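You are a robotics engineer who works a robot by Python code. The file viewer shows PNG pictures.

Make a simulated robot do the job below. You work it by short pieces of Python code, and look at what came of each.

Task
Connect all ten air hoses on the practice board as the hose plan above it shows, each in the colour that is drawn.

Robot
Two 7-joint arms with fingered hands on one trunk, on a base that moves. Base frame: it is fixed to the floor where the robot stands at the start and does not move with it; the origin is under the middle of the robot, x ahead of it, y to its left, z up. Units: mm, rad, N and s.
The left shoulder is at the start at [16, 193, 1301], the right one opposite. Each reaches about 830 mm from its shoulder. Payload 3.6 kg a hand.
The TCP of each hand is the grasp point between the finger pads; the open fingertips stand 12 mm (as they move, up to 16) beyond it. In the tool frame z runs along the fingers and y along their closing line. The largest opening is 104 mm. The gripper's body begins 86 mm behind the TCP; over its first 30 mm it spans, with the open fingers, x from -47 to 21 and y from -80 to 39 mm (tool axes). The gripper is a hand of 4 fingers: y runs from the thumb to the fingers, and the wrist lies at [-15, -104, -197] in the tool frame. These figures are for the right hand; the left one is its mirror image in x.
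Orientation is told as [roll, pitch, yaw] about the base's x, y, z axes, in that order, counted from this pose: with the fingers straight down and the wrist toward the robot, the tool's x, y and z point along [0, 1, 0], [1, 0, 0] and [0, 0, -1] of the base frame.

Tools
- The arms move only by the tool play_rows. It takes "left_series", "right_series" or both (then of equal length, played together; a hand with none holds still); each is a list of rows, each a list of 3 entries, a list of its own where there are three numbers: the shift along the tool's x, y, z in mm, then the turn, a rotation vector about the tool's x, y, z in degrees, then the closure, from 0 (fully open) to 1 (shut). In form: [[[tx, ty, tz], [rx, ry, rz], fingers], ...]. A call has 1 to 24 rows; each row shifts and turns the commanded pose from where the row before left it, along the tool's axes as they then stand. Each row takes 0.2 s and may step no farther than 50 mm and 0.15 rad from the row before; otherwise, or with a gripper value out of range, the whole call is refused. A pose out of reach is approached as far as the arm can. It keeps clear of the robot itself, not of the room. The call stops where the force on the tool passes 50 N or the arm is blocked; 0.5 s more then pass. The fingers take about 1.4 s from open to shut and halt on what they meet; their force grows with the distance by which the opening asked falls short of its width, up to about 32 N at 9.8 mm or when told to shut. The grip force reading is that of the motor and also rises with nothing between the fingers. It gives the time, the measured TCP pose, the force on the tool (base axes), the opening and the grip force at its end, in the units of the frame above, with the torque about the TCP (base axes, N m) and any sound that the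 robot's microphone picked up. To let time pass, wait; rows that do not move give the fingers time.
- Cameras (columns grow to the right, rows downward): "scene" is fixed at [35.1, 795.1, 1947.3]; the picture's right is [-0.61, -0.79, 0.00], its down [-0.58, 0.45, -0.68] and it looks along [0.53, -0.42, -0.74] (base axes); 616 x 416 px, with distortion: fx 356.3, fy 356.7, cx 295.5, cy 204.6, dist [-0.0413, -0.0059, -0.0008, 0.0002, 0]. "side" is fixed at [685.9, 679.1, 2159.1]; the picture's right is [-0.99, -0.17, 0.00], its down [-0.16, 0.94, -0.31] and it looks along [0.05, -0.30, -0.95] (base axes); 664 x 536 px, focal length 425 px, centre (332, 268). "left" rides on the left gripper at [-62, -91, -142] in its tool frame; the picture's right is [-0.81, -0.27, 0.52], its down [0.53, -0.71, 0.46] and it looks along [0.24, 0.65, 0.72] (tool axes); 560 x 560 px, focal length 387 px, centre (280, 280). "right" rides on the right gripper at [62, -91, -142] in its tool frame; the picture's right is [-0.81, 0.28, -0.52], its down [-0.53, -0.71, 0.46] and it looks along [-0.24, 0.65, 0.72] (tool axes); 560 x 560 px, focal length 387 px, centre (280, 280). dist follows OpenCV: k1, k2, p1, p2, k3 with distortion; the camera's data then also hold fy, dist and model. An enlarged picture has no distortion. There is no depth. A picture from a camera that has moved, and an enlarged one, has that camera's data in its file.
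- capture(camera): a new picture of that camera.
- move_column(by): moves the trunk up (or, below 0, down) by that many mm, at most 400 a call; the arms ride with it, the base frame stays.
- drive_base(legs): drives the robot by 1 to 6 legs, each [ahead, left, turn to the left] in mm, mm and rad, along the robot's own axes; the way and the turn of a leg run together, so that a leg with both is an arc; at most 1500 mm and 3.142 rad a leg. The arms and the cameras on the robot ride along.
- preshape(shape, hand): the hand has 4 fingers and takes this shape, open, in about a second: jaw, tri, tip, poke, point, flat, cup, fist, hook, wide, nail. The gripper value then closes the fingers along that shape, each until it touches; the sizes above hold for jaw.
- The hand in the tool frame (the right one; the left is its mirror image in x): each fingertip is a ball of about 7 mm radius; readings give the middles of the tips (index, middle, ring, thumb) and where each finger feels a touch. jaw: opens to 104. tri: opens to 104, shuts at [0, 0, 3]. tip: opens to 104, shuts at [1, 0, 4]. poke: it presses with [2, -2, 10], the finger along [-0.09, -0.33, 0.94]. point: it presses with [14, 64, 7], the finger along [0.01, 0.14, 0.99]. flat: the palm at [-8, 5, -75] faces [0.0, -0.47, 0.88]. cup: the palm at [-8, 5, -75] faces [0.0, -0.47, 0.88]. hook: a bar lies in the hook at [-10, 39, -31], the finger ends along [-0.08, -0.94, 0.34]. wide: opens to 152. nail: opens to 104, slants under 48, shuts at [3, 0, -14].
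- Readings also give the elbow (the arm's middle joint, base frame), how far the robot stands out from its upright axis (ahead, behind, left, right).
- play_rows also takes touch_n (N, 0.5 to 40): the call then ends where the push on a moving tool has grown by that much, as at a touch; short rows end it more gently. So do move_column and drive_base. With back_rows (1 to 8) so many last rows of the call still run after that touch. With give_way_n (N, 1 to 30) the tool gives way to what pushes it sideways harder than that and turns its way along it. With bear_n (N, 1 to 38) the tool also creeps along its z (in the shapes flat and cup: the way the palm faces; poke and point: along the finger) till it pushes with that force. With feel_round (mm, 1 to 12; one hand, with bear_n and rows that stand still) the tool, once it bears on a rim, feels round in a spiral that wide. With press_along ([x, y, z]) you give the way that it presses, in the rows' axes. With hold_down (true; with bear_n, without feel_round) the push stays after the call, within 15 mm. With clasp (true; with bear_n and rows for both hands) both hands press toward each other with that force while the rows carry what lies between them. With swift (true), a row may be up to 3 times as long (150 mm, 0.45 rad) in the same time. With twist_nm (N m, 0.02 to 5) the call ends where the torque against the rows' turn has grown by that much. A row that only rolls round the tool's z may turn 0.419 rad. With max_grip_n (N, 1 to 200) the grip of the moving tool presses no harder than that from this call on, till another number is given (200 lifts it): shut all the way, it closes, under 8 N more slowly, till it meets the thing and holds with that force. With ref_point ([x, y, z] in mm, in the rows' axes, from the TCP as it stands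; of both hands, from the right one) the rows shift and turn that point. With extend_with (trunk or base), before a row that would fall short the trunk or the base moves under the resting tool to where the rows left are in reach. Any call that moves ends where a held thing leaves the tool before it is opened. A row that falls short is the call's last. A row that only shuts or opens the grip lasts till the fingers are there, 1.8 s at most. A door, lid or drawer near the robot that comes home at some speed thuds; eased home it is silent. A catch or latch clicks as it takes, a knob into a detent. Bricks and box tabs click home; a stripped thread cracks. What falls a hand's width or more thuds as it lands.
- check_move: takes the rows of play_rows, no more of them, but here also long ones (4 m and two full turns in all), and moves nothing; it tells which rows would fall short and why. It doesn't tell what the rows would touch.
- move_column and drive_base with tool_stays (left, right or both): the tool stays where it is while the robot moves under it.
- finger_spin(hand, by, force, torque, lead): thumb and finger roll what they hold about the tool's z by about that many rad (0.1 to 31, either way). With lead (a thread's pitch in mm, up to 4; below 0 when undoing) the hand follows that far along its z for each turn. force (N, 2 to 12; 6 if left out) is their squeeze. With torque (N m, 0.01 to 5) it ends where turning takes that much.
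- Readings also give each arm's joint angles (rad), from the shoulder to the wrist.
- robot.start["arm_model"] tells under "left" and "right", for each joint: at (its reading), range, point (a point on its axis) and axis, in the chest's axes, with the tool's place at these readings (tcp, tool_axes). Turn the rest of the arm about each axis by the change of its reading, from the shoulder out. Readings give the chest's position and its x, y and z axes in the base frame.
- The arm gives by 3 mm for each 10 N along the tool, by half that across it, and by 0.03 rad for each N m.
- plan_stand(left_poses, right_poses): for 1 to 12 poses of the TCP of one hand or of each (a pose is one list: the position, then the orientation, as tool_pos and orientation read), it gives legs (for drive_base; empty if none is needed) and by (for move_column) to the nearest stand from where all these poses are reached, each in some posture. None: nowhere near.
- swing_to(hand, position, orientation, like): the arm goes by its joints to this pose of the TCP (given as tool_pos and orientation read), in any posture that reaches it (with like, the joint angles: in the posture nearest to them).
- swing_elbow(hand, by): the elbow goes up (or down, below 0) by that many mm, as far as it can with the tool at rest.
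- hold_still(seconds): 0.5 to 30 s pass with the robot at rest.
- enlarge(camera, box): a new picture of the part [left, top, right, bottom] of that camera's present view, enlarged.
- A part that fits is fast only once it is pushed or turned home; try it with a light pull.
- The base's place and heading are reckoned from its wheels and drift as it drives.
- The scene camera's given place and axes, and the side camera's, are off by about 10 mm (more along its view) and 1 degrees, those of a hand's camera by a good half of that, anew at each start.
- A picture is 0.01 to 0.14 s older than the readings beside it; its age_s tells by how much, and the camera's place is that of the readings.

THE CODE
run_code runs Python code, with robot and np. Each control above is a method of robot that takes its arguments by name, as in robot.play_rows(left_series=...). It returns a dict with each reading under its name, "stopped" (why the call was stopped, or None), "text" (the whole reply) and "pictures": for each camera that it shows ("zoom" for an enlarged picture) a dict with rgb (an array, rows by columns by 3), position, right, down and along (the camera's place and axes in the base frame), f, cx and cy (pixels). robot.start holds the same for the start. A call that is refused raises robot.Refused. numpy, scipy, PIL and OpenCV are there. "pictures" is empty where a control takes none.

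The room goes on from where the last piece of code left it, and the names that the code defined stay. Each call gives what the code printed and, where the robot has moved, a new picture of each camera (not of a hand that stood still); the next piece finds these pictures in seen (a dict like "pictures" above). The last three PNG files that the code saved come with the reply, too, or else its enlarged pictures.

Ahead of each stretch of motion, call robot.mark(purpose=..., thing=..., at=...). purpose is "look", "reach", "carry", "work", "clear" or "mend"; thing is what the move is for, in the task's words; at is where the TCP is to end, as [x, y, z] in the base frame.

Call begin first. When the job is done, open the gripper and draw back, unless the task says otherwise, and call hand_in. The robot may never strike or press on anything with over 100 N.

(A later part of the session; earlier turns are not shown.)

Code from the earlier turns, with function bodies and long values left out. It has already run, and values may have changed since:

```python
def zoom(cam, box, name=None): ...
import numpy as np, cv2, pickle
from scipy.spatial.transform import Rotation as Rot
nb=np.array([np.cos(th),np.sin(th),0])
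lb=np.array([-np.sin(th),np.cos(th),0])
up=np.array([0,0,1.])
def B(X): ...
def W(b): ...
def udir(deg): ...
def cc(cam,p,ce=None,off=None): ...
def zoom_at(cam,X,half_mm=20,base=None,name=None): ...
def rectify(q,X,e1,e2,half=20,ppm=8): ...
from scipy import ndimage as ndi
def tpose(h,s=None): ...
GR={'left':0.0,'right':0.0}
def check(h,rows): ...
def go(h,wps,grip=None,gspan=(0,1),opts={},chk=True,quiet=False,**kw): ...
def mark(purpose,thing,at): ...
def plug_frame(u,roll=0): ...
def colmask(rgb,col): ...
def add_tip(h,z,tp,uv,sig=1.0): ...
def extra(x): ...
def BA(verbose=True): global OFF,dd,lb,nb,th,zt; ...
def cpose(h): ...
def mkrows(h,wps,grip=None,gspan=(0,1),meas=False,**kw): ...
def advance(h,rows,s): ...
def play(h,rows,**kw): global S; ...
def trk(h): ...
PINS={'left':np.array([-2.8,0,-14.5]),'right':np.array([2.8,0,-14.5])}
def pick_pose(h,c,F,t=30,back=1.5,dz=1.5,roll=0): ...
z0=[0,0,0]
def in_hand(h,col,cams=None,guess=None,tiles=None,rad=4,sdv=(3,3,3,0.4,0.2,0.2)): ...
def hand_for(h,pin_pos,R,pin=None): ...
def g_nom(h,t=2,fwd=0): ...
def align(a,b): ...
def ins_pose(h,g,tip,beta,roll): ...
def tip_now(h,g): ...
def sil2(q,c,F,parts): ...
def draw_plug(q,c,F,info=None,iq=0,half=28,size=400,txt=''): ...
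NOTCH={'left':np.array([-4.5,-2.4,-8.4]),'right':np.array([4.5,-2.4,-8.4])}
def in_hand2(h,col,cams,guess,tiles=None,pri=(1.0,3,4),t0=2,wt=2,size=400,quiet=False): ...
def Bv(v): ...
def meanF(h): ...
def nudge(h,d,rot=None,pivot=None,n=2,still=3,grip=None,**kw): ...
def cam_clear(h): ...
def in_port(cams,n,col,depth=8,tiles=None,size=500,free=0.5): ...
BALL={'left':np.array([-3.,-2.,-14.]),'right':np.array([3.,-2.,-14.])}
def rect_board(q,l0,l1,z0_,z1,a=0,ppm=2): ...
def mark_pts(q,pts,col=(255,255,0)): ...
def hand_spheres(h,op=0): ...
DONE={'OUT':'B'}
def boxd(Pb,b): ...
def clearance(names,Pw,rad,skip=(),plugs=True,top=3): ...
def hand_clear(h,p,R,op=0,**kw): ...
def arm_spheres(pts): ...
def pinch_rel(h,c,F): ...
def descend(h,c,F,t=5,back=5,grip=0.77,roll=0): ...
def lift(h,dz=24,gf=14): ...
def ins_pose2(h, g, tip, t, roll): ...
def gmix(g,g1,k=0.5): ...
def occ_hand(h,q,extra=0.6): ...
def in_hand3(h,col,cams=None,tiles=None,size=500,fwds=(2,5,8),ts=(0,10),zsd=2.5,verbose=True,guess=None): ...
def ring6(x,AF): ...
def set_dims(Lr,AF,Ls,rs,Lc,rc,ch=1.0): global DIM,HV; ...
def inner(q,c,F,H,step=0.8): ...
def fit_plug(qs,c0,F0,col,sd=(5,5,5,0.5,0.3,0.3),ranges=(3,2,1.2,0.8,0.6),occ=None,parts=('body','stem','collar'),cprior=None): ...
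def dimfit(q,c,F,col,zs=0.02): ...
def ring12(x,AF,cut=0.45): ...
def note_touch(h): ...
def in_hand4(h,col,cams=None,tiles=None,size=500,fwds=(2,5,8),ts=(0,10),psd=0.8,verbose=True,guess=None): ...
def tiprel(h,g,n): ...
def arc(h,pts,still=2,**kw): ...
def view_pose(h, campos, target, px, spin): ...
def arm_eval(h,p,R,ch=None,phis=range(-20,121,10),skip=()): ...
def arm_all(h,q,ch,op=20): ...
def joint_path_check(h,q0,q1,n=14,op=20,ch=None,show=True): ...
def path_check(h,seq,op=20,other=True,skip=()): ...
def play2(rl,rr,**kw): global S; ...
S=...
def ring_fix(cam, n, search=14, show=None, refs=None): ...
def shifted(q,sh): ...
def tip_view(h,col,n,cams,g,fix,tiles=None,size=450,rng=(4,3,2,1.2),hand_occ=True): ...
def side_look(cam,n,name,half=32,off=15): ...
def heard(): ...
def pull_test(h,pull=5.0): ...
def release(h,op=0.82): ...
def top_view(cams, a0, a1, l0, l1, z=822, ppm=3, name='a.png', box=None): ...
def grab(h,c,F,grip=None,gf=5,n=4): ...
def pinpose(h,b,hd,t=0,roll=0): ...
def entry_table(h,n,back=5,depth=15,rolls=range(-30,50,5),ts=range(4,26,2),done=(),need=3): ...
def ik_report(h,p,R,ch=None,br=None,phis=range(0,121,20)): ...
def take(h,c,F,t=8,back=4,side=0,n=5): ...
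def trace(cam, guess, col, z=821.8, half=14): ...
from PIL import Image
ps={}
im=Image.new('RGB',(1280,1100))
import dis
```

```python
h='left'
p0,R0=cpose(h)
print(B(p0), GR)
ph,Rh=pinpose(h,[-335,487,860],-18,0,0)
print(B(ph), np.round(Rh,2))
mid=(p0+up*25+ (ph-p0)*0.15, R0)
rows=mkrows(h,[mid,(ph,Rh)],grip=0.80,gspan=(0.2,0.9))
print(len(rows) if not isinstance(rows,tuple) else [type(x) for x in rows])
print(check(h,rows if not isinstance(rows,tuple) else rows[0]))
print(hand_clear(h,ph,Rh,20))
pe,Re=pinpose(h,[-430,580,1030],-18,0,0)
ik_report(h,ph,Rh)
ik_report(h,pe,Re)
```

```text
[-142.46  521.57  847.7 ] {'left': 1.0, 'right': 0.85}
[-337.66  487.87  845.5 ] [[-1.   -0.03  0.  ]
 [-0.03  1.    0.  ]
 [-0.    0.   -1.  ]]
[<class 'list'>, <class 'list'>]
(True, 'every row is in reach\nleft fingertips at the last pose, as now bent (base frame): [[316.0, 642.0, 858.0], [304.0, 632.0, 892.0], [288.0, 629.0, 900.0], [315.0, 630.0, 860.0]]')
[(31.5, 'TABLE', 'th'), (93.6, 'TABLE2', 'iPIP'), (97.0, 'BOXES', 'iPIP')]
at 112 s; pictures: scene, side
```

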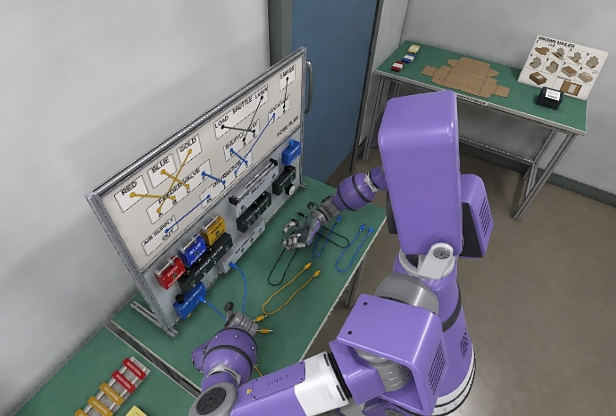

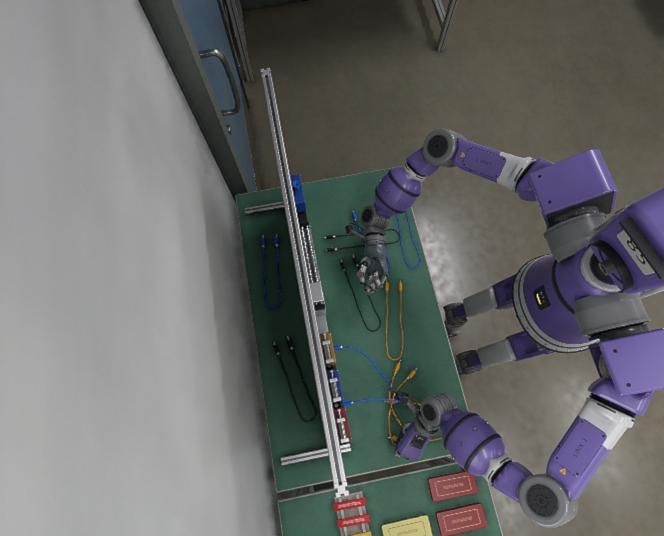

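```python
mark('mend','yellow hose',pinpose(h,[-335,487,826],-18)[0])
go(h,[mid,(ph,Rh)],grip=0.80,gspan=(0.2,0.9))
r=robot.capture(camera='left'); q=cc('left',r['pictures']['left'])
top_view(['left'],-400,-100,380,620,ppm=3,name='a.png')
```

```text
left t 114.1 tcp [-338.18  491.14  845.2 ] F(a,l,z) [-0.88  0.22 -0.3 ] w 20.3 gf 0.0 tips [-2.0, 17.7, -14.4] [-2.8, -17.9, -15.3] q [ 1.13  0.88 -1.95  2.24  0.49 -1.85  2.87] el [-395.  662. 1160.] stopped: None
   | left joints allow a turn about the tool's z of: [2.094, -0.349]
   rows 6 err [-1.6  2.9 -0.3] [ 5.53 -7.   79.78]
at 114 s; pictures: scene, left, side, a.png
```

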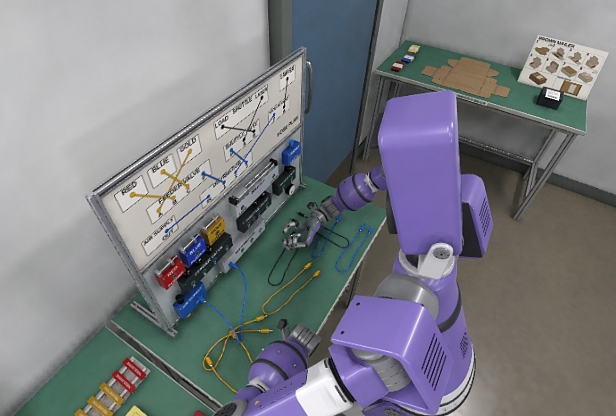

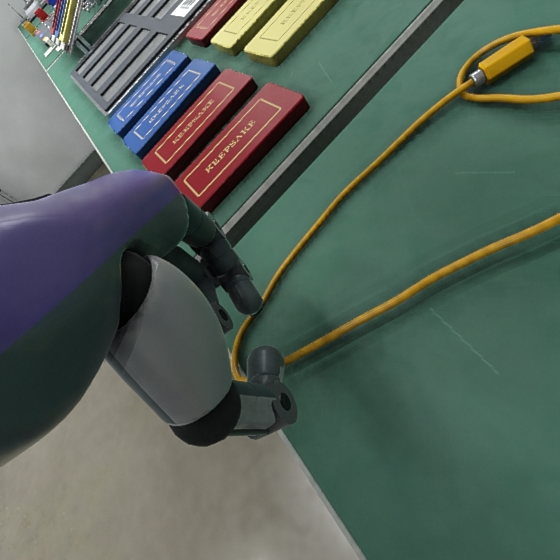

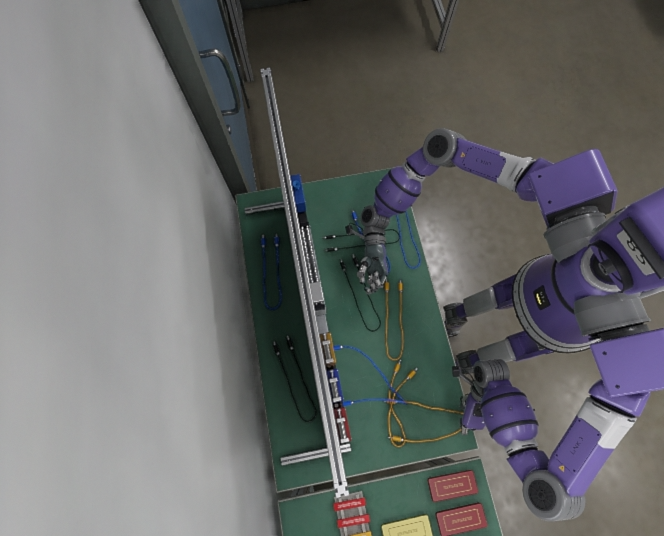

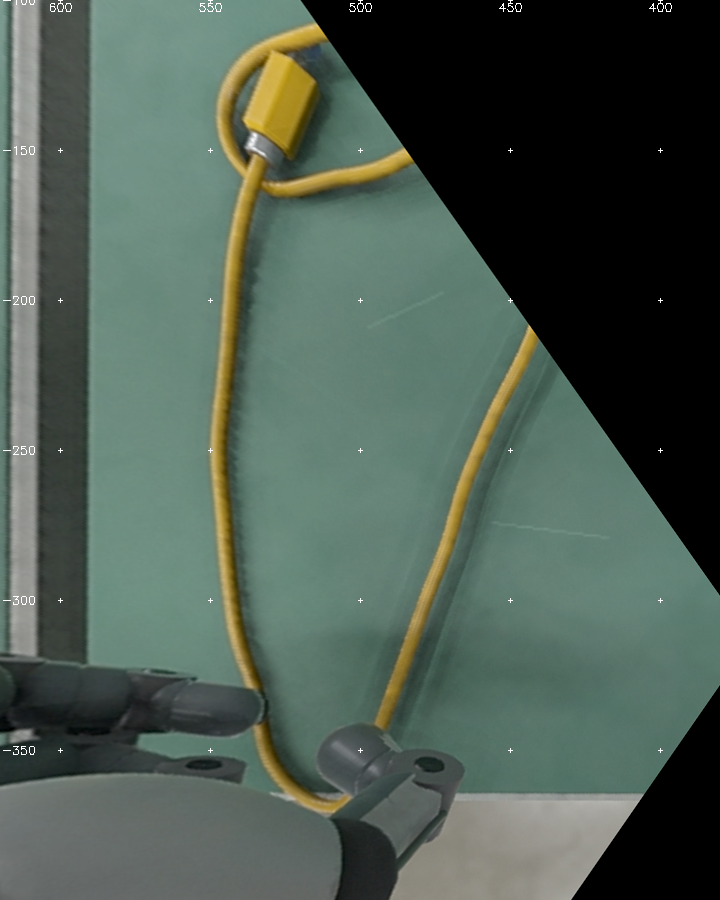

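```python
p,R=tpose(h); pc,Rc=cpose(h)
print(np.round(R,3), np.round(Rc,3), np.round(Rh,3))
print(np.degrees(Rot.from_matrix(R@Rh.T).as_rotvec()))
print(S['left_orientation'])
print('pin',B(p+R@PINS[h]))
for g in ([-335,492],[-320,486],[-300,478],[-280,470]):
    try: print(g,trace('left',g,'Y'))
    except Exception as e: print(g,e)
for g in ([-320,486],[-300,478],[-280,470]):
    try: print('side',g,trace('side',g,'Y'))
    except Exception as e: print(g,e)
```

```text
[[-0.14 -0.99  0.03]
 [-0.98  0.14  0.14]
 [-0.14 -0.01 -0.99]] [[-1.   -0.03 -0.  ]
 [-0.03  1.   -0.  ]
 [ 0.   -0.   -1.  ]] [[-1.   -0.03  0.  ]
 [-0.03  1.    0.  ]
 [-0.    0.   -1.  ]]
[ 5.53 -7.   79.78]
[-0.006, 0.0, 1.616]
pin [-337.96  491.83  859.95]
[-335, 492] (array([-334.94,  490.77]), np.float64(159.54497624490875))
[-320, 486] (array([-320.2 ,  485.37]), np.float64(160.27136422498842))
[-300, 478] (array([-299.93,  478.18]), np.float64(159.80538829303705))
[-280, 470] (array([-279.7 ,  470.71]), np.float64(162.23009796495683))
side [-320, 486] (array([-321.14,  482.76]), np.float64(158.4585595236657))
side [-300, 478] (array([-300.97,  475.23]), np.float64(158.49730688632417))
side [-280, 470] (array([-280.8 ,  467.52]), np.float64(162.3646337705461))
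at 114 s; pictures: 618_zoom.png, 620_zoom.png, 622_zoom.png
```

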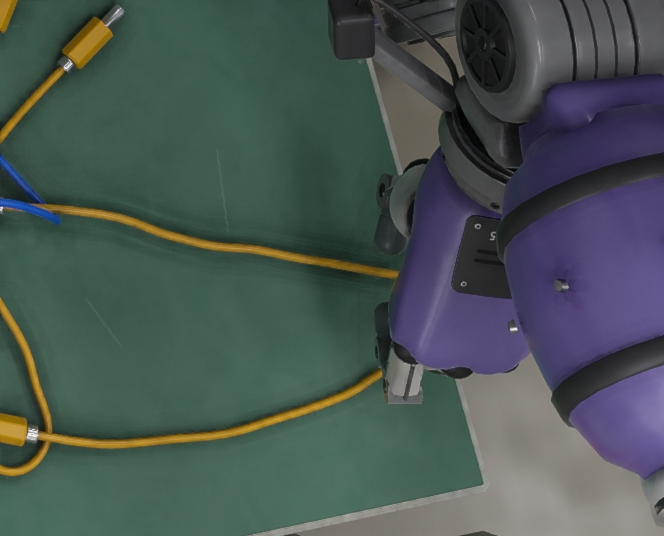

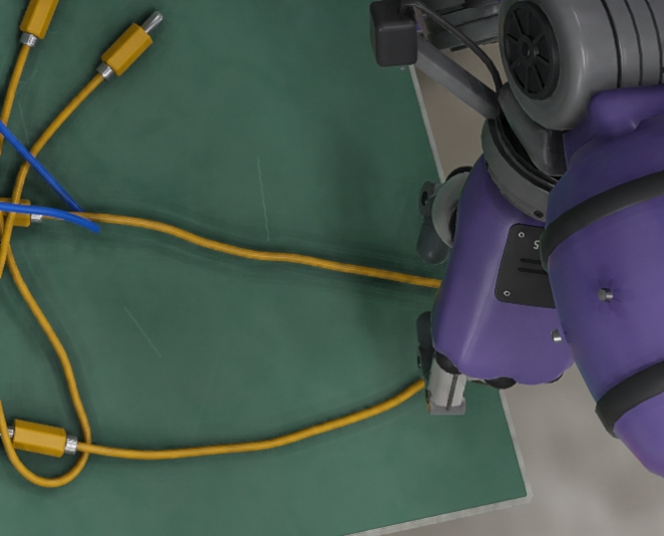

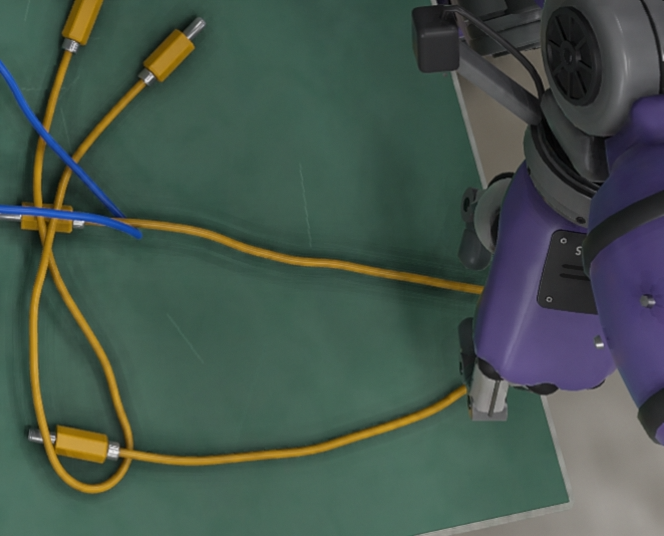

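```python
R0=np.array([[0,1,0],[1,0,0],[0,0,-1.]])
import types, builtins
def gl_used():
    out={}
    def walk(co,owner):
        for ins in dis.get_instructions(co):
            if ins.opname in('LOAD_GLOBAL','STORE_GLOBAL'):
                out.setdefault(ins.argval,set()).add(owner)
        for k in co.co_consts:
            if isinstance(k,types.CodeType): walk(k,owner)
    for k,v in list(globals().items()):
        if isinstance(v,types.FunctionType) and v.__globals__ is globals(): walk(v.__code__,k)
    return out
_gu=gl_used()
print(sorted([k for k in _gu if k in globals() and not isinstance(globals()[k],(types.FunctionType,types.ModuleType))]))
for k in ['p0','ph','Rh','mid','rows','pe','Re','q','r','ps','im','names','f','n','c','g','p','R','pc','Rc','h']:
    if k in _gu: print('USED',k,_gu[k])
p,R=tpose(h)
print(np.degrees(Rot.from_matrix(R@Rh.T).as_rotvec()), 'pin',B(p+R@PINS[h]))
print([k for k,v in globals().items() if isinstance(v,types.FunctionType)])
```

```text
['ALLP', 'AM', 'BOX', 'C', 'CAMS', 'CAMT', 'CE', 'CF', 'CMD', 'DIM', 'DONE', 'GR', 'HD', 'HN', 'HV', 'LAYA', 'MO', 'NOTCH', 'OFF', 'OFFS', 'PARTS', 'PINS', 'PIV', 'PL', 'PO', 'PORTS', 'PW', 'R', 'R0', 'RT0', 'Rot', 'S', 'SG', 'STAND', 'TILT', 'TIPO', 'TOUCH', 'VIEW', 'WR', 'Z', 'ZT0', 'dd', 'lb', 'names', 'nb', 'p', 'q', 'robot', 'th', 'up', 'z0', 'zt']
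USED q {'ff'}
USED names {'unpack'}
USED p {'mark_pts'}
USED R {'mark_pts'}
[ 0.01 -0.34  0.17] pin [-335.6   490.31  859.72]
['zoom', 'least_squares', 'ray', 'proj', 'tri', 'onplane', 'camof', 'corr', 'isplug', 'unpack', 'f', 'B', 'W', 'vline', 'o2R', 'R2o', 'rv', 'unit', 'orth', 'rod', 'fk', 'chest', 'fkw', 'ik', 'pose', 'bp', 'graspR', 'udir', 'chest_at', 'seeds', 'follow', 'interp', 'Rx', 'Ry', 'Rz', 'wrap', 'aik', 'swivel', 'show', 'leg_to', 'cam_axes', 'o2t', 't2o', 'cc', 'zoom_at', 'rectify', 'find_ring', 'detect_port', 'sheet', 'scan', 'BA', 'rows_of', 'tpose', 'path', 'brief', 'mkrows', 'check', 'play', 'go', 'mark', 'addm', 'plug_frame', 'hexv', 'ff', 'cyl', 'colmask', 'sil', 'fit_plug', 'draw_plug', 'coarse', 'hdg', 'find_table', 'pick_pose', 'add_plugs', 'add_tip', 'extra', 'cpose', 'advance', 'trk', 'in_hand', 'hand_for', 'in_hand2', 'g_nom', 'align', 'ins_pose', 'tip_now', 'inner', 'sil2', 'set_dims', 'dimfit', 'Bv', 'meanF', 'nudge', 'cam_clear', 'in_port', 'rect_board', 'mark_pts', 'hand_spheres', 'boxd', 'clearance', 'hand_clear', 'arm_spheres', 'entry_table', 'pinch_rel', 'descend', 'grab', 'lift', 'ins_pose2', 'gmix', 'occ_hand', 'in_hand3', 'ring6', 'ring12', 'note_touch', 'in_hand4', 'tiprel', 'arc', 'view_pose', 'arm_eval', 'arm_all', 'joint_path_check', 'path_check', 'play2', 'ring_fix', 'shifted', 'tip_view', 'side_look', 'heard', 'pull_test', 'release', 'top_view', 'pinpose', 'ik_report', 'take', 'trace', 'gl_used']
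at 114 s; pictures: none, as the robot has not moved
```

```python
cH=W([-335,490.7,822]); FH=plug_frame(udir(-20))
pl_,Rl_=pinpose(h,[-335,490.7,830.5],-20,0,0)
go(h,[(pl_,Rl_)],meas=True,ds=12,chk=False)
grab(h,cH,FH)
zoom('left',[180,250,380,450],'a.png')
```

```text
left t 115.4 tcp [-337.95  489.46  815.9 ] F(a,l,z) [ 0.37 -0.14  0.5 ] w 20.3 gf 0.1 tips [-2.0, 17.7, -14.4] [-2.8, -17.9, -15.3] q [ 1.11  0.84 -2.    2.15  0.45 -1.77  2.86] el [-395.  654. 1149.] stopped: None
   | left joints allow a turn about the tool's z of: [6.283, -0.524]
   rows 4 err [ 0.4 -2.2 -0.1] [-0.23 -0.06 -0.18]
pressed: pinch rel plug [ 0.77 -1.29  5.5 ] [0.22 0.38 0.03] [[-6.2, 13.5, -7.0], None, None, None]
shut: pinch rel plug [ 0.67 -0.92  5.8 ] w 0.0 gf 5.2 [-3.7, 4.4, -14.7] [-2.4, -8.8, -15.2]
at 118 s; pictures: scene, left, side, a.png
```

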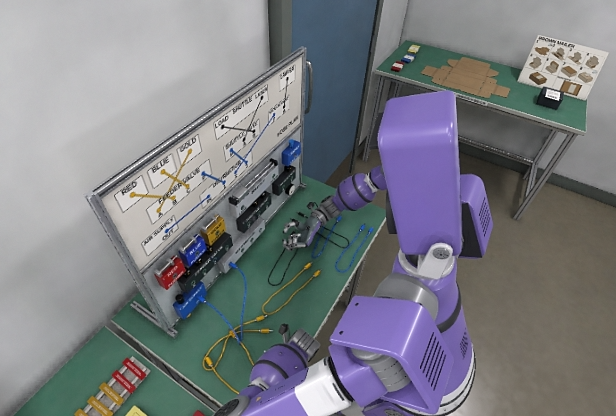

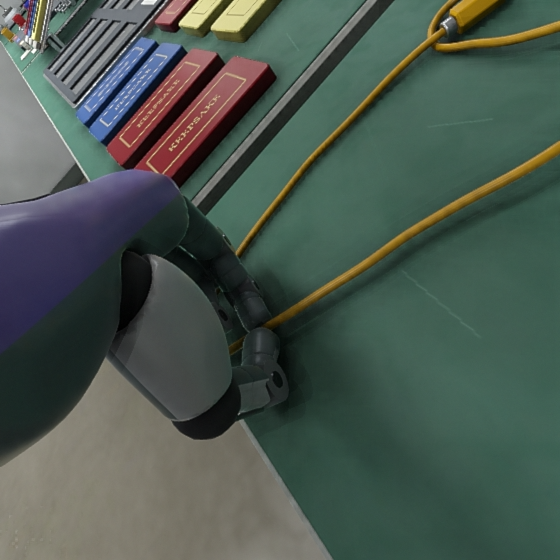

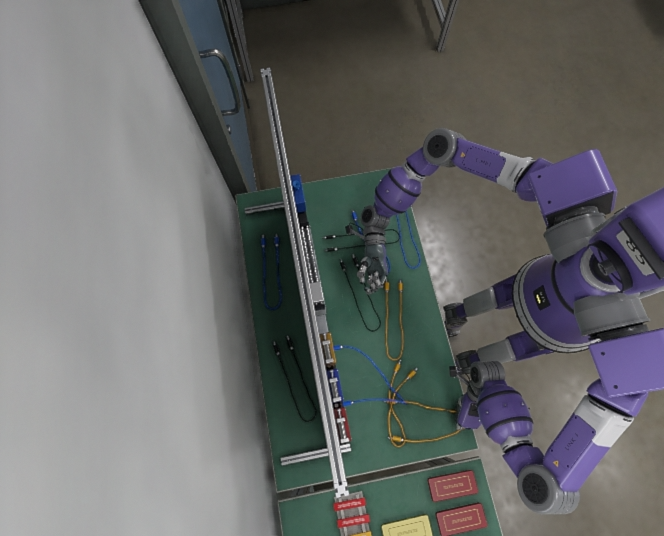

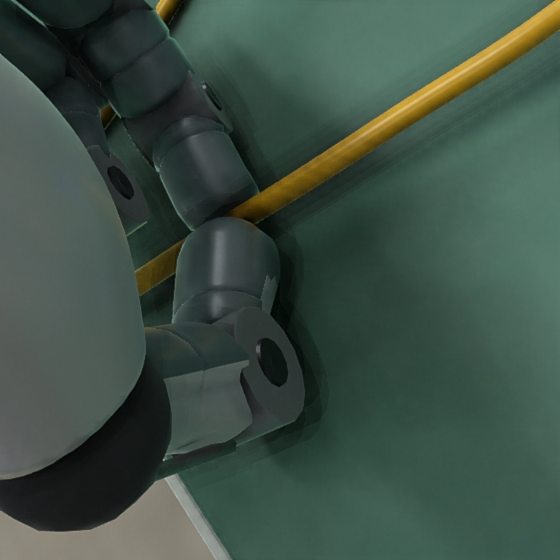

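```python
lift(h,dz=32,gf=8)
zoom('left',[180,250,380,450],'a.png')
```

```text
left t 119.4 tcp [-335.64  490.52  844.5 ] F(a,l,z) [-0.72  1.23  0.5 ] w 0.0 gf 8.2 tips [-4.0, 4.1, -13.8] [-2.4, -8.8, -15.2] q [ 1.14  0.88 -1.96  2.24  0.47 -1.83  2.84] el [-396.  663. 1162.] stopped: None
   | left joints allow a turn about the tool's z of: [2.094, -0.349]
at 119 s; pictures: scene, left, side, a.png
```

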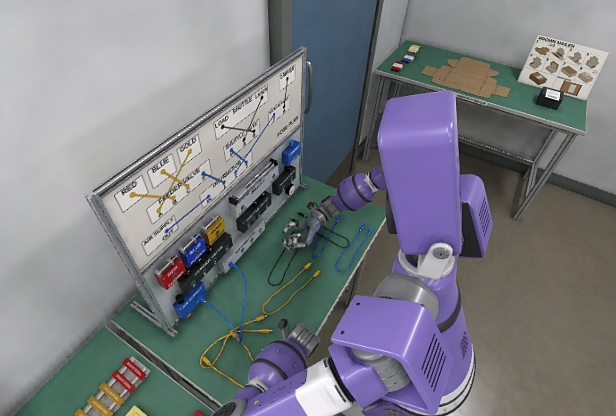

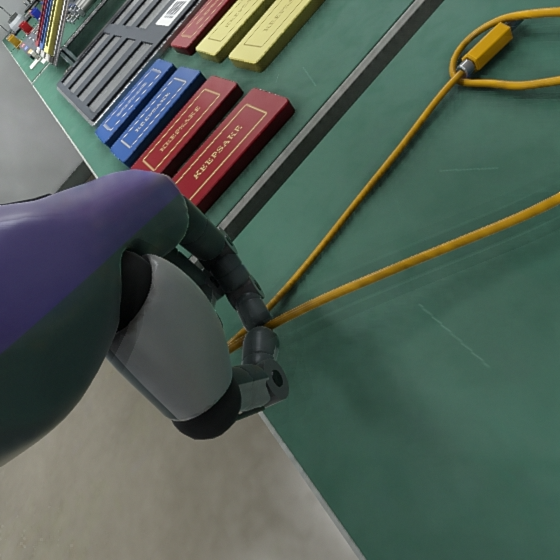

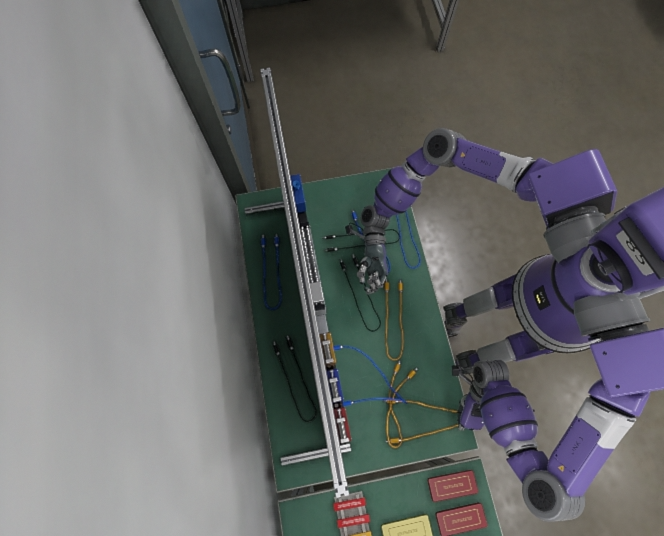

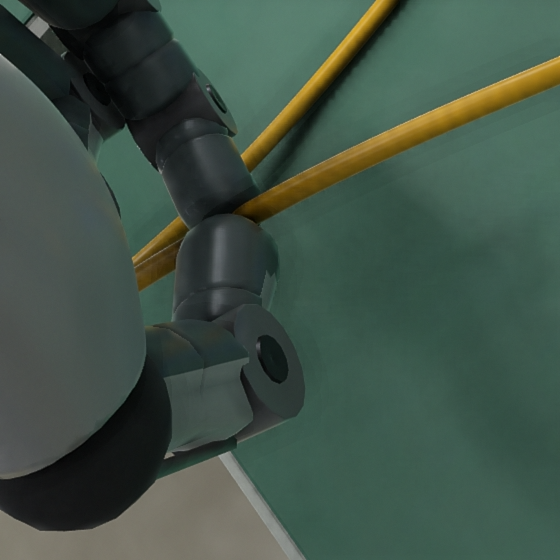

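```python
wp=[pinpose(h,[-362,502,895],-20),pinpose(h,[-365,505,1005],-20)]
mark('mend','yellow hose',wp[-1][0])
go(h,wp,ds=16)
top_view(['side'],-420,0,250,620,ppm=2.2,name='a.png')
zoom('scene',[170,270,320,410],'b.png')
```

```text
NOT RUN: left hand would fall short: row 6, 7, 8, 9, 10, 11 (row 6: joint 4, 6 at its end (1 is at the shoulder); short by 6.0 mm and 0.0 rad; the last pose is in reach with the trunk moved by -350.0 mm; with extend_with the robot looks for a place from which the rows are in reach)
left fingertips at the last pose, as now bent (base frame): [[284.0, 646.0, 1004.0], [272.0, 640.0, 1049.0], [255.0, 637.0, 1056.0], [283.0, 633.0, 1005.0]]
Traceback (most recent call last):
  File "code114", line 3, in <module>
    go(h,wp,ds=16)
    ~~^^^^^^^^^^^^
RuntimeError: check failed
at 119 s; pictures: scene, side
```

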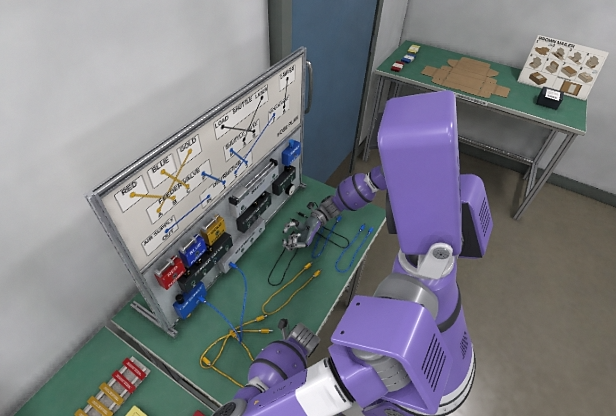

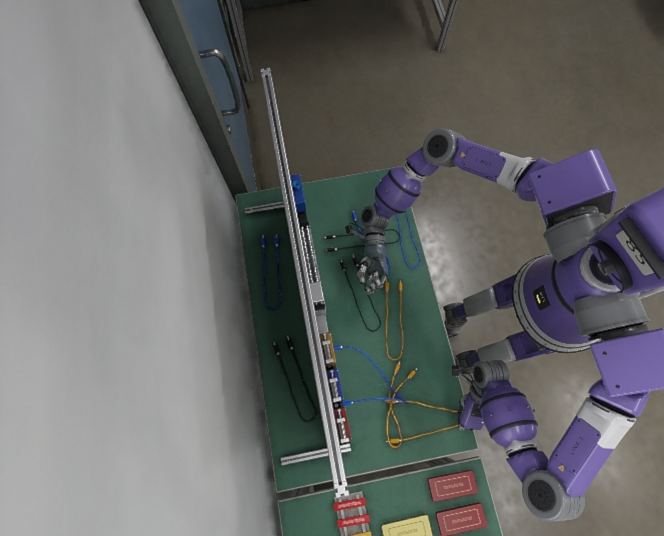

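```python
print([(j['range']) for j in robot.start['arm_model']['left']['joints']] if 'joints' in robot.start['arm_model']['left'] else robot.start['arm_model']['left'].keys())
for (b,hd_,t_,ro) in [([-365,505,1005],-20,0,20),([-365,505,1005],-20,0,-20),([-365,505,1005],-20,0,-35),([-365,505,1005],-20,20,0),([-365,505,1005],-20,-20,0),([-365,560,1005],-20,0,0),([-365,560,1005],-20,0,-20),([-365,560,1005],-20,0,20),([-365,505,1005],-50,0,0)]:
    wp=[pinpose(h,[-362,502,895],-20),pinpose(h,b,hd_,t_,ro)]
    rws=mkrows(h,wp,ds=16)[0]
    ok,tx=check(h,rws)
    print(b,hd_,t_,ro,ok,tx[:150].replace('\n',' '), np.round(Bv(np.eye(3))@wp[-1][1][:,2] if False else [wp[-1][1][:,2]@nb,wp[-1][1][:,2]@lb,wp[-1][1][2,2]],2))
```

```text
dict_keys(['at', 'range', 'point', 'axis', 'slides', 'tcp', 'tool_axes'])
[-365, 505, 1005] -20 0 20 False left hand would fall short: row 6, 7, 8, 9, 10, 11, 12 (row 6: joint 4 at its end (1 is at the shoulder); short by 5.0 mm and 0.017 rad; the last pose [-0.12 -0.32 -0.94]
[-365, 505, 1005] -20 0 -20 False left hand would fall short: row 8, 9, 10, 11, 12 (row 8: joint 4 at its end (1 is at the shoulder); short by 9.0 mm and 0.017 rad; no clear posture re [ 0.12  0.32 -0.94]
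[-365, 505, 1005] -20 0 -35 False left hand would fall short: row 8, 9, 10, 11, 12 (row 8: the arm would meet the robot's body; short by 15.0 mm and 0.087 rad; no clear posture reaches [ 0.2   0.54 -0.82]
[-365, 505, 1005] -20 20 0 False left hand would fall short: row 6, 7, 8, 9, 10, 11 (row 6: joint 4 at its end (1 is at the shoulder); short by 16.0 mm and 0.052 rad; the last pose is [ 0.32 -0.12 -0.94]
[-365, 505, 1005] -20 -20 0 True every row is in reach left fingertips at the last pose, as now bent (base frame): [[284.0, 645.0, 1003.0], [288.0, 639.0, 1050.0], [275.0, 636.0, 1062 [-0.32  0.12 -0.94]
[-365, 560, 1005] -20 0 0 False left hand would fall short: row 7, 8, 9, 10, 11, 12 (row 7: joint 4 at its end (1 is at the shoulder); short by 18.0 mm and 0.0 rad; the last pose is  [ 0.  0. -1.]
[-365, 560, 1005] -20 0 -20 False left hand would fall short: row 7, 8, 9, 10, 11, 12 (row 7: joint 4, 6, 7 at its end (1 is at the shoulder); short by 6.0 mm and 0.017 rad; the last p [ 0.12  0.32 -0.94]
[-365, 560, 1005] -20 0 20 False left hand would fall short: row 6, 7, 8, 9, 10, 11, 12 (row 6: joint 4 at its end (1 is at the shoulder); short by 8.0 mm and 0.017 rad; the last pose [-0.12 -0.32 -0.94]
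[-365, 505, 1005] -50 0 0 False left hand would fall short: row 6, 7, 8, 9, 10, 11 (row 6: joint 4 at its end (1 is at the shoulder); short by 16.0 mm and 0.07 rad; the last pose is  [ 0.  0. -1.]
at 120 s; pictures: scene, side
```

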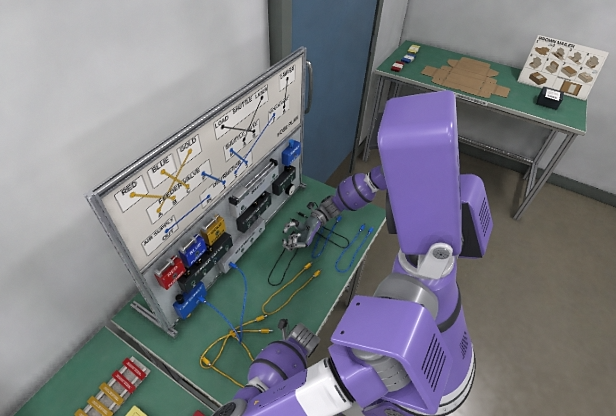

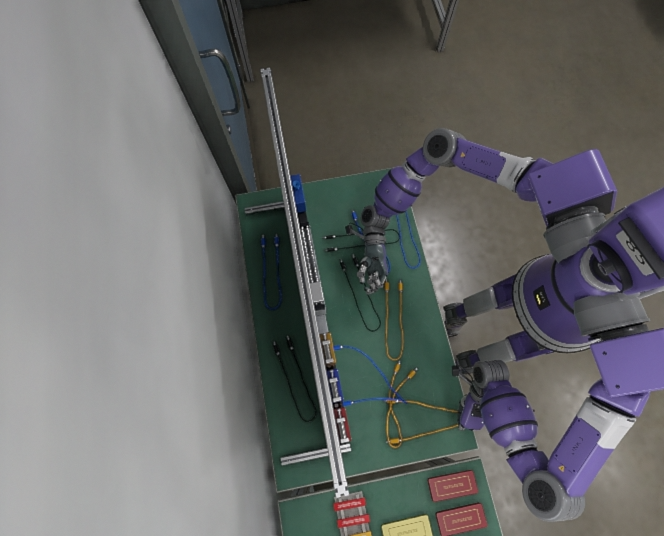

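```python
wp=[pinpose(h,[-362,502,895],-20,-6),pinpose(h,[-365,505,1005],-20,-22)]
mark('mend','yellow hose',wp[-1][0])
go(h,wp,ds=16)
top_view(['side'],-420,0,250,620,ppm=2.2,name='a.png')
zoom('scene',[170,270,320,410],'b.png')
```

```text
left t 122.5 tcp [-373.17  506.94  992.  ] F(a,l,z) [ 0.21 -0.29 -1.  ] w 0.0 gf 8.1 tips [-5.2, 4.3, -14.0] [-3.8, -8.2, -15.4] q [ 1.69  0.88 -2.05  2.48  1.28 -2.02  2.77] el [-349.  663. 1270.] stopped: None
   | left joints allow a turn about the tool's z of: [0.0, -0.175]
   rows 12 err [-0.3 -1.  -0.6] [ 0.06  0.52 -0.18]
at 123 s; pictures: scene, left, side, a.png, b.png
```

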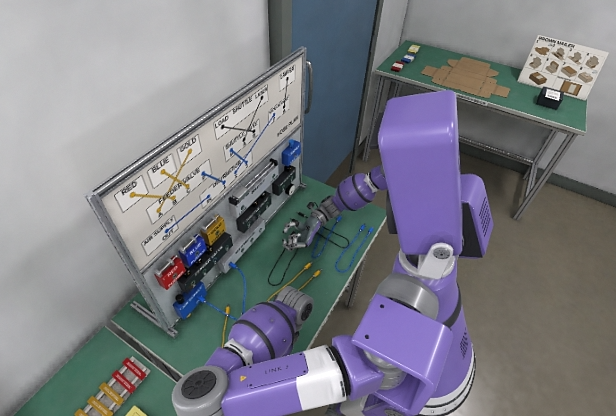

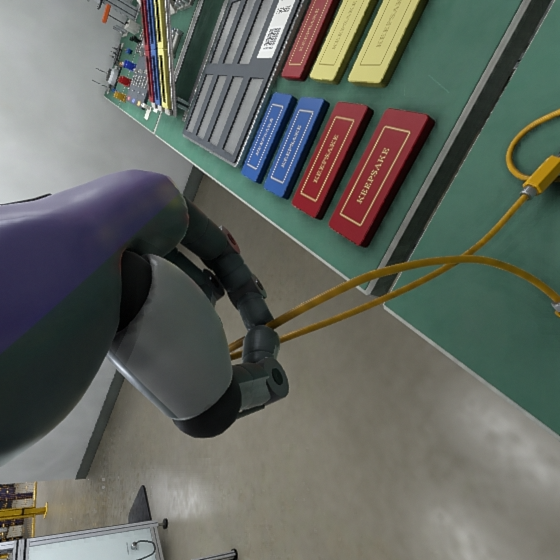

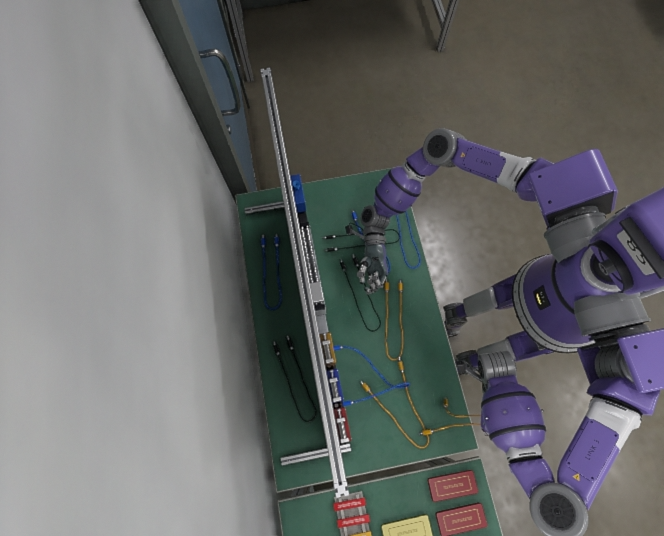

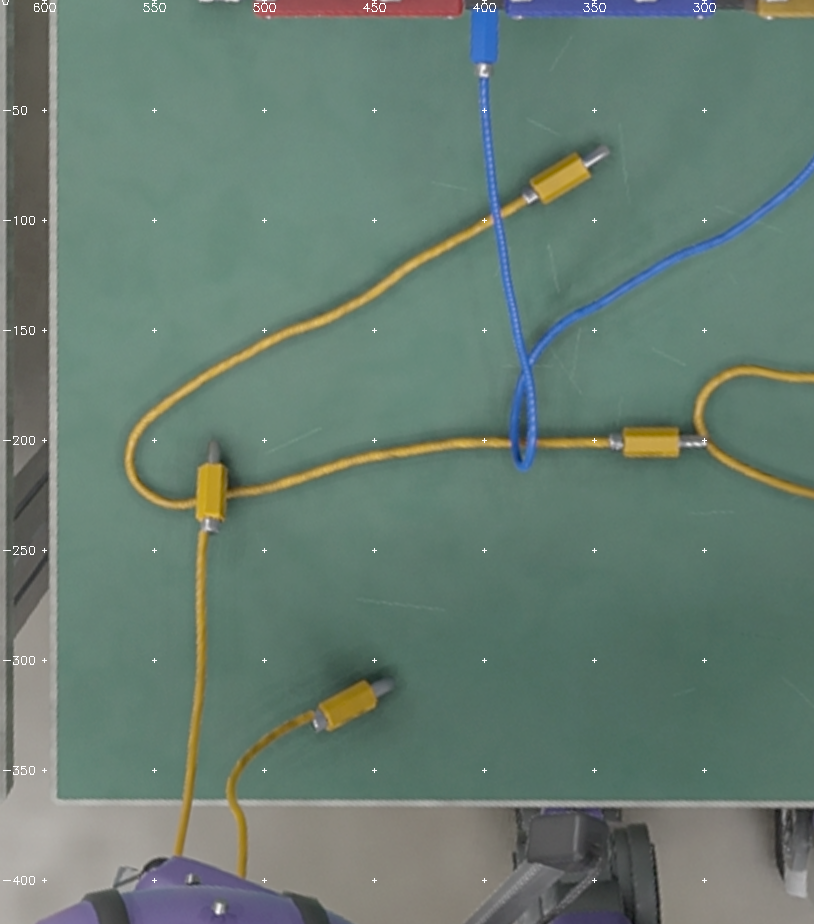

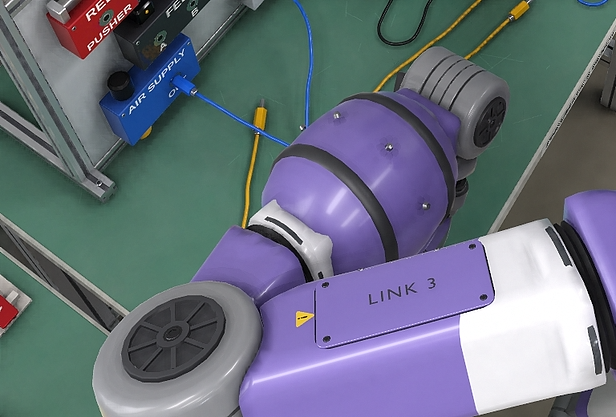

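```python
zoom_at('side',W([-195,382,830]),45,name='a.png')
zoom_at('right',W([-195,382,835]),70,name='b.png')
zoom_at('side',W([-290,490,840]),90,name='c.png')
for hh in ['left','right']:
    for n_,dn in [('FV_A',[]),('FV_A',['FV_B','FV_C']),('FV_B',[]),('FV_B',['FV_A','FV_C']),('FV_C',[]),('FV_C',['FV_A','FV_B']),('RED',['FV_A','FV_B','FV_C']),('BLUE',['FV_A','FV_B','FV_C','RED','GOLD']),('GOLD',['FV_A','FV_B','FV_C'])]:
        print(hh,n_,dn,end=' ')
        r_=entry_table(hh,n_,done=['OUT','IN']+dn)
        if r_ is not None: print(r_)
print(DONE)
```

```text
left FV_A [] left FV_A -30:t24(GOLD 8) -25:t24(GOLD 8) -20:t24(GOLD 8) -15:t24(GOLD 8) -10:t24(GOLD 8) -5:t24(GOLD 8) 0:t24(GOLD 8) 5:t22(BLUE 3) 10:t20(BLUE 3) 15:t14(BLUE 5) 20:t14(PANEL 7) 25:t14(PANEL 7) 30:t14(PANEL 7) 35:t14(PANEL 7) 40:t14(PANEL 7) 45:t14(PANEL 7)
left FV_A ['FV_B', 'FV_C'] left FV_A -30:--(plugFV_B thb -11) -25:--(plugFV_B thb -11) -20:--(plugFV_B thb -11) -15:--(plugFV_B thb -8) -10:--(plugFV_B thb -4) -5:--(plugFV_B thIP -2) 0:--(plugFV_B thIP -0) 5:--(plugFV_B thIP 2) 10:t20(BLUE 3) 15:t14(BLUE 5) 20:t14(PANEL 7) 25:t14(PANEL 7) 30:t14(PANEL 7) 35:t14(PANEL 7) 40:t14(PANEL 7) 45:t14(PANEL 7)
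left FV_B [] left FV_B -30:t22(SHUT 6) -25:t20(SHUT 6) -20:t14(PANEL 7) -15:t20(GOLD 3) -10:t24(GOLD 8) -5:t24(GOLD 8) 0:t24(GOLD 8) 5:t22(GOLD 3) 10:t20(GOLD 3) 15:t14(GOLD 5) 20:t14(PANEL 7) 25:t14(PANEL 7) 30:t14(PANEL 7) 35:t14(PANEL 7) 40:t14(PANEL 7) 45:t14(PANEL 7)
left FV_B ['FV_A', 'FV_C'] left FV_B -30:--(plugFV_C thb -11) -25:--(plugFV_C thb -11) -20:--(plugFV_C thb -11) -15:--(plugFV_C thb -8) -10:--(plugFV_C thb -4) -5:--(plugFV_C thIP -2) 0:--(plugFV_C thIP -0) 5:--(plugFV_A iPIP 1) 10:--(plugFV_A iPIP -3) 15:--(plugFV_A iPIP -7) 20:--(plugFV_A iPIP -12) 25:--(plugFV_A iPIP -16) 30:--(plugFV_A iPIP -12) 35:--(plugFV_A iPIP -7) 40:--(plugFV_A i -6) 45:--(plugFV_A i -9)
left FV_C [] left FV_C -30:t24(SHUT 8) -25:t24(SHUT 8) -20:t24(SHUT 8) -15:t24(SHUT 8) -10:t24(SHUT 8) -5:t22(SHUT 4) 0:t14(PANEL 7) 5:t20(GOLD 4) 10:t20(GOLD 3) 15:t14(GOLD 5) 20:t14(PANEL 7) 25:t14(PANEL 7) 30:t14(PANEL 7) 35:t14(PANEL 7) 40:t14(PANEL 7) 45:t14(PANEL 7)
left FV_C ['FV_A', 'FV_B'] left FV_C -30:t24(SHUT 8) -25:t24(SHUT 8) -20:t24(SHUT 8) -15:t24(SHUT 8) -10:t24(SHUT 8) -5:t22(SHUT 4) 0:t14(plugFV_B 5) 5:--(plugFV_B iPIP 1) 10:--(plugFV_B iPIP -3) 15:--(plugFV_B iPIP -7) 20:--(plugFV_B iPIP -12) 25:--(plugFV_B iPIP -16) 30:--(plugFV_B iPIP -12) 35:--(plugFV_B iPIP -7) 40:--(plugFV_B i -6) 45:--(plugFV_B i -9)
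left RED ['FV_A', 'FV_B', 'FV_C'] left RED -30:t14(PANEL 7) -25:t14(PANEL 7) -20:t14(PANEL 7) -15:t14(PANEL 7) -10:t14(PANEL 7) -5:t14(PANEL 7) 0:t14(PANEL 7) 5:t14(PANEL 7) 10:t14(PANEL 7) 15:t14(PANEL 7) 20:t14(PANEL 7) 25:t14(PANEL 7) 30:t14(PANEL 7) 35:t14(PANEL 7) 40:t14(PANEL 7) 45:t14(PANEL 7)
left BLUE ['FV_A', 'FV_B', 'FV_C', 'RED', 'GOLD'] left BLUE -30:t14(plugGOLD 3) -25:t14(PANEL 7) -20:t14(PANEL 7) -15:t14(PANEL 7) -10:t14(PANEL 7) -5:t14(PANEL 7) 0:t14(PANEL 7) 5:t14(PANEL 7) 10:t14(PANEL 7) 15:t14(PANEL 7) 20:t14(PANEL 7) 25:t14(PANEL 7) 30:t14(PANEL 7) 35:t14(PANEL 7) 40:t14(PANEL 7) 45:t14(PANEL 7)
left GOLD ['FV_A', 'FV_B', 'FV_C'] left GOLD -30:t14(PANEL 7) -25:t14(PANEL 7) -20:t14(PANEL 7) -15:t14(PANEL 7) -10:t14(PANEL 7) -5:t14(PANEL 7) 0:t14(PANEL 7) 5:t14(PANEL 7) 10:t14(PANEL 7) 15:t14(PANEL 7) 20:t14(PANEL 7) 25:t14(PANEL 7) 30:t14(PANEL 7) 35:t14(PANEL 7) 40:t14(PANEL 7) 45:t14(PANEL 7)
right FV_A [] right FV_A -30:t4(RED 4) -25:t4(RED 3) -20:t12(PANEL 4) -15:t14(PANEL 7) -10:t14(PANEL 7) -5:t14(PANEL 7) 0:t14(RED 6) 5:t22(RED 3) 10:t20(RED 3) 15:t14(RED 5) 20:t14(PANEL 7) 25:t14(PANEL 7) 30:t14(PANEL 7) 35:t14(PANEL 7) 40:t14(PANEL 7) 45:t14(PANEL 7)
right FV_A ['FV_B', 'FV_C'] right FV_A -30:t4(RED 4) -25:t4(RED 3) -20:t12(PANEL 4) -15:t14(PANEL 7) -10:t14(PANEL 7) -5:t14(PANEL 7) 0:t14(plugFV_B 5) 5:--(plugFV_B iPIP 1) 10:--(plugFV_B iPIP -3) 15:--(plugFV_B iPIP -7) 20:--(plugFV_B iPIP -12) 25:--(plugFV_B iPIP -16) 30:--(plugFV_B iPIP -12) 35:--(plugFV_B iPIP -7) 40:--(plugFV_B i -6) 45:--(plugFV_B i -9)
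right FV_B [] right FV_B -30:t14(PANEL 7) -25:t14(PANEL 7) -20:t20(RED 3) -15:t24(RED 8) -10:t24(RED 8) -5:t24(RED 8) 0:t24(RED 8) 5:t22(RED 3) 10:t20(RED 3) 15:t14(RED 5) 20:t14(PANEL 7) 25:t14(PANEL 7) 30:t14(PANEL 7) 35:t14(PANEL 7) 40:t14(PANEL 7) 45:t14(PANEL 7)
right FV_B ['FV_A', 'FV_C'] right FV_B -30:--(plugFV_A thb -11) -25:--(plugFV_A thb -11) -20:--(plugFV_A thb -11) -15:--(plugFV_A thb -8) -10:--(plugFV_A thb -4) -5:--(plugFV_A thIP -2) 0:--(plugFV_A thIP -0) 5:--(plugFV_C iPIP 1) 10:--(plugFV_C iPIP -3) 15:--(plugFV_C iPIP -7) 20:--(plugFV_C iPIP -12) 25:--(plugFV_C iPIP -16) 30:--(plugFV_C iPIP -12) 35:--(plugFV_C iPIP -7) 40:--(plugFV_C i -6) 45:--(plugFV_C i -9)
right FV_C [] right FV_C -30:t24(RED 8) -25:t24(RED 8) -20:t24(RED 8) -15:t24(RED 8) -10:t24(RED 8) -5:t24(RED 8) 0:t24(RED 8) 5:t22(BLUE 3) 10:t20(BLUE 3) 15:t14(BLUE 5) 20:t14(PANEL 7) 25:t14(PANEL 7) 30:t14(PANEL 7) 35:t14(PANEL 7) 40:t14(PANEL 7) 45:t14(PANEL 7)
right FV_C ['FV_A', 'FV_B'] right FV_C -30:--(plugFV_B thb -11) -25:--(plugFV_B thb -11) -20:--(plugFV_B thb -11) -15:--(plugFV_B thb -8) -10:--(plugFV_B thb -4) -5:--(plugFV_B thIP -2) 0:--(plugFV_B thIP -0) 5:--(plugFV_B thIP 2) 10:t20(BLUE 3) 15:t14(BLUE 5) 20:t14(PANEL 7) 25:t14(PANEL 7) 30:t14(PANEL 7) 35:t14(PANEL 7) 40:t14(PANEL 7) 45:t14(PANEL 7)
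right RED ['FV_A', 'FV_B', 'FV_C'] right RED -30:t6(RED 4) -25:t6(RED 5) -20:t4(RED 3) -15:t4(RED 3) -10:t6(RED 5) -5:t6(RED 4) 0:t12(PANEL 4) 5:t14(PANEL 7) 10:t14(PANEL 7) 15:t14(PANEL 7) 20:t14(PANEL 7) 25:t14(PANEL 7) 30:t14(PANEL 7) 35:t14(PANEL 7) 40:t14(PANEL 7) 45:t14(PANEL 7)
right BLUE ['FV_A', 'FV_B', 'FV_C', 'RED', 'GOLD'] right BLUE -30:t14(plugRED 3) -25:t14(PANEL 7) -20:t14(PANEL 7) -15:t14(PANEL 7) -10:t14(PANEL 7) -5:t14(PANEL 7) 0:t14(PANEL 7) 5:t14(PANEL 7) 10:t14(PANEL 7) 15:t14(PANEL 7) 20:t14(PANEL 7) 25:t14(PANEL 7) 30:t14(PANEL 7) 35:t14(PANEL 7) 40:t14(PANEL 7) 45:t14(PANEL 7)
right GOLD ['FV_A', 'FV_B', 'FV_C'] right GOLD -30:t14(PANEL 7) -25:t14(PANEL 7) -20:t14(PANEL 7) -15:t14(PANEL 7) -10:t14(PANEL 7) -5:t14(PANEL 7) 0:t14(PANEL 7) 5:t14(PANEL 7) 10:t14(PANEL 7) 15:t14(PANEL 7) 20:t14(PANEL 7) 25:t14(PANEL 7) 30:t14(PANEL 7) 35:t14(PANEL 7) 40:t14(PANEL 7) 45:t14(PANEL 7)
{}
at 123 s; pictures: a.png, b.png, c.png
```

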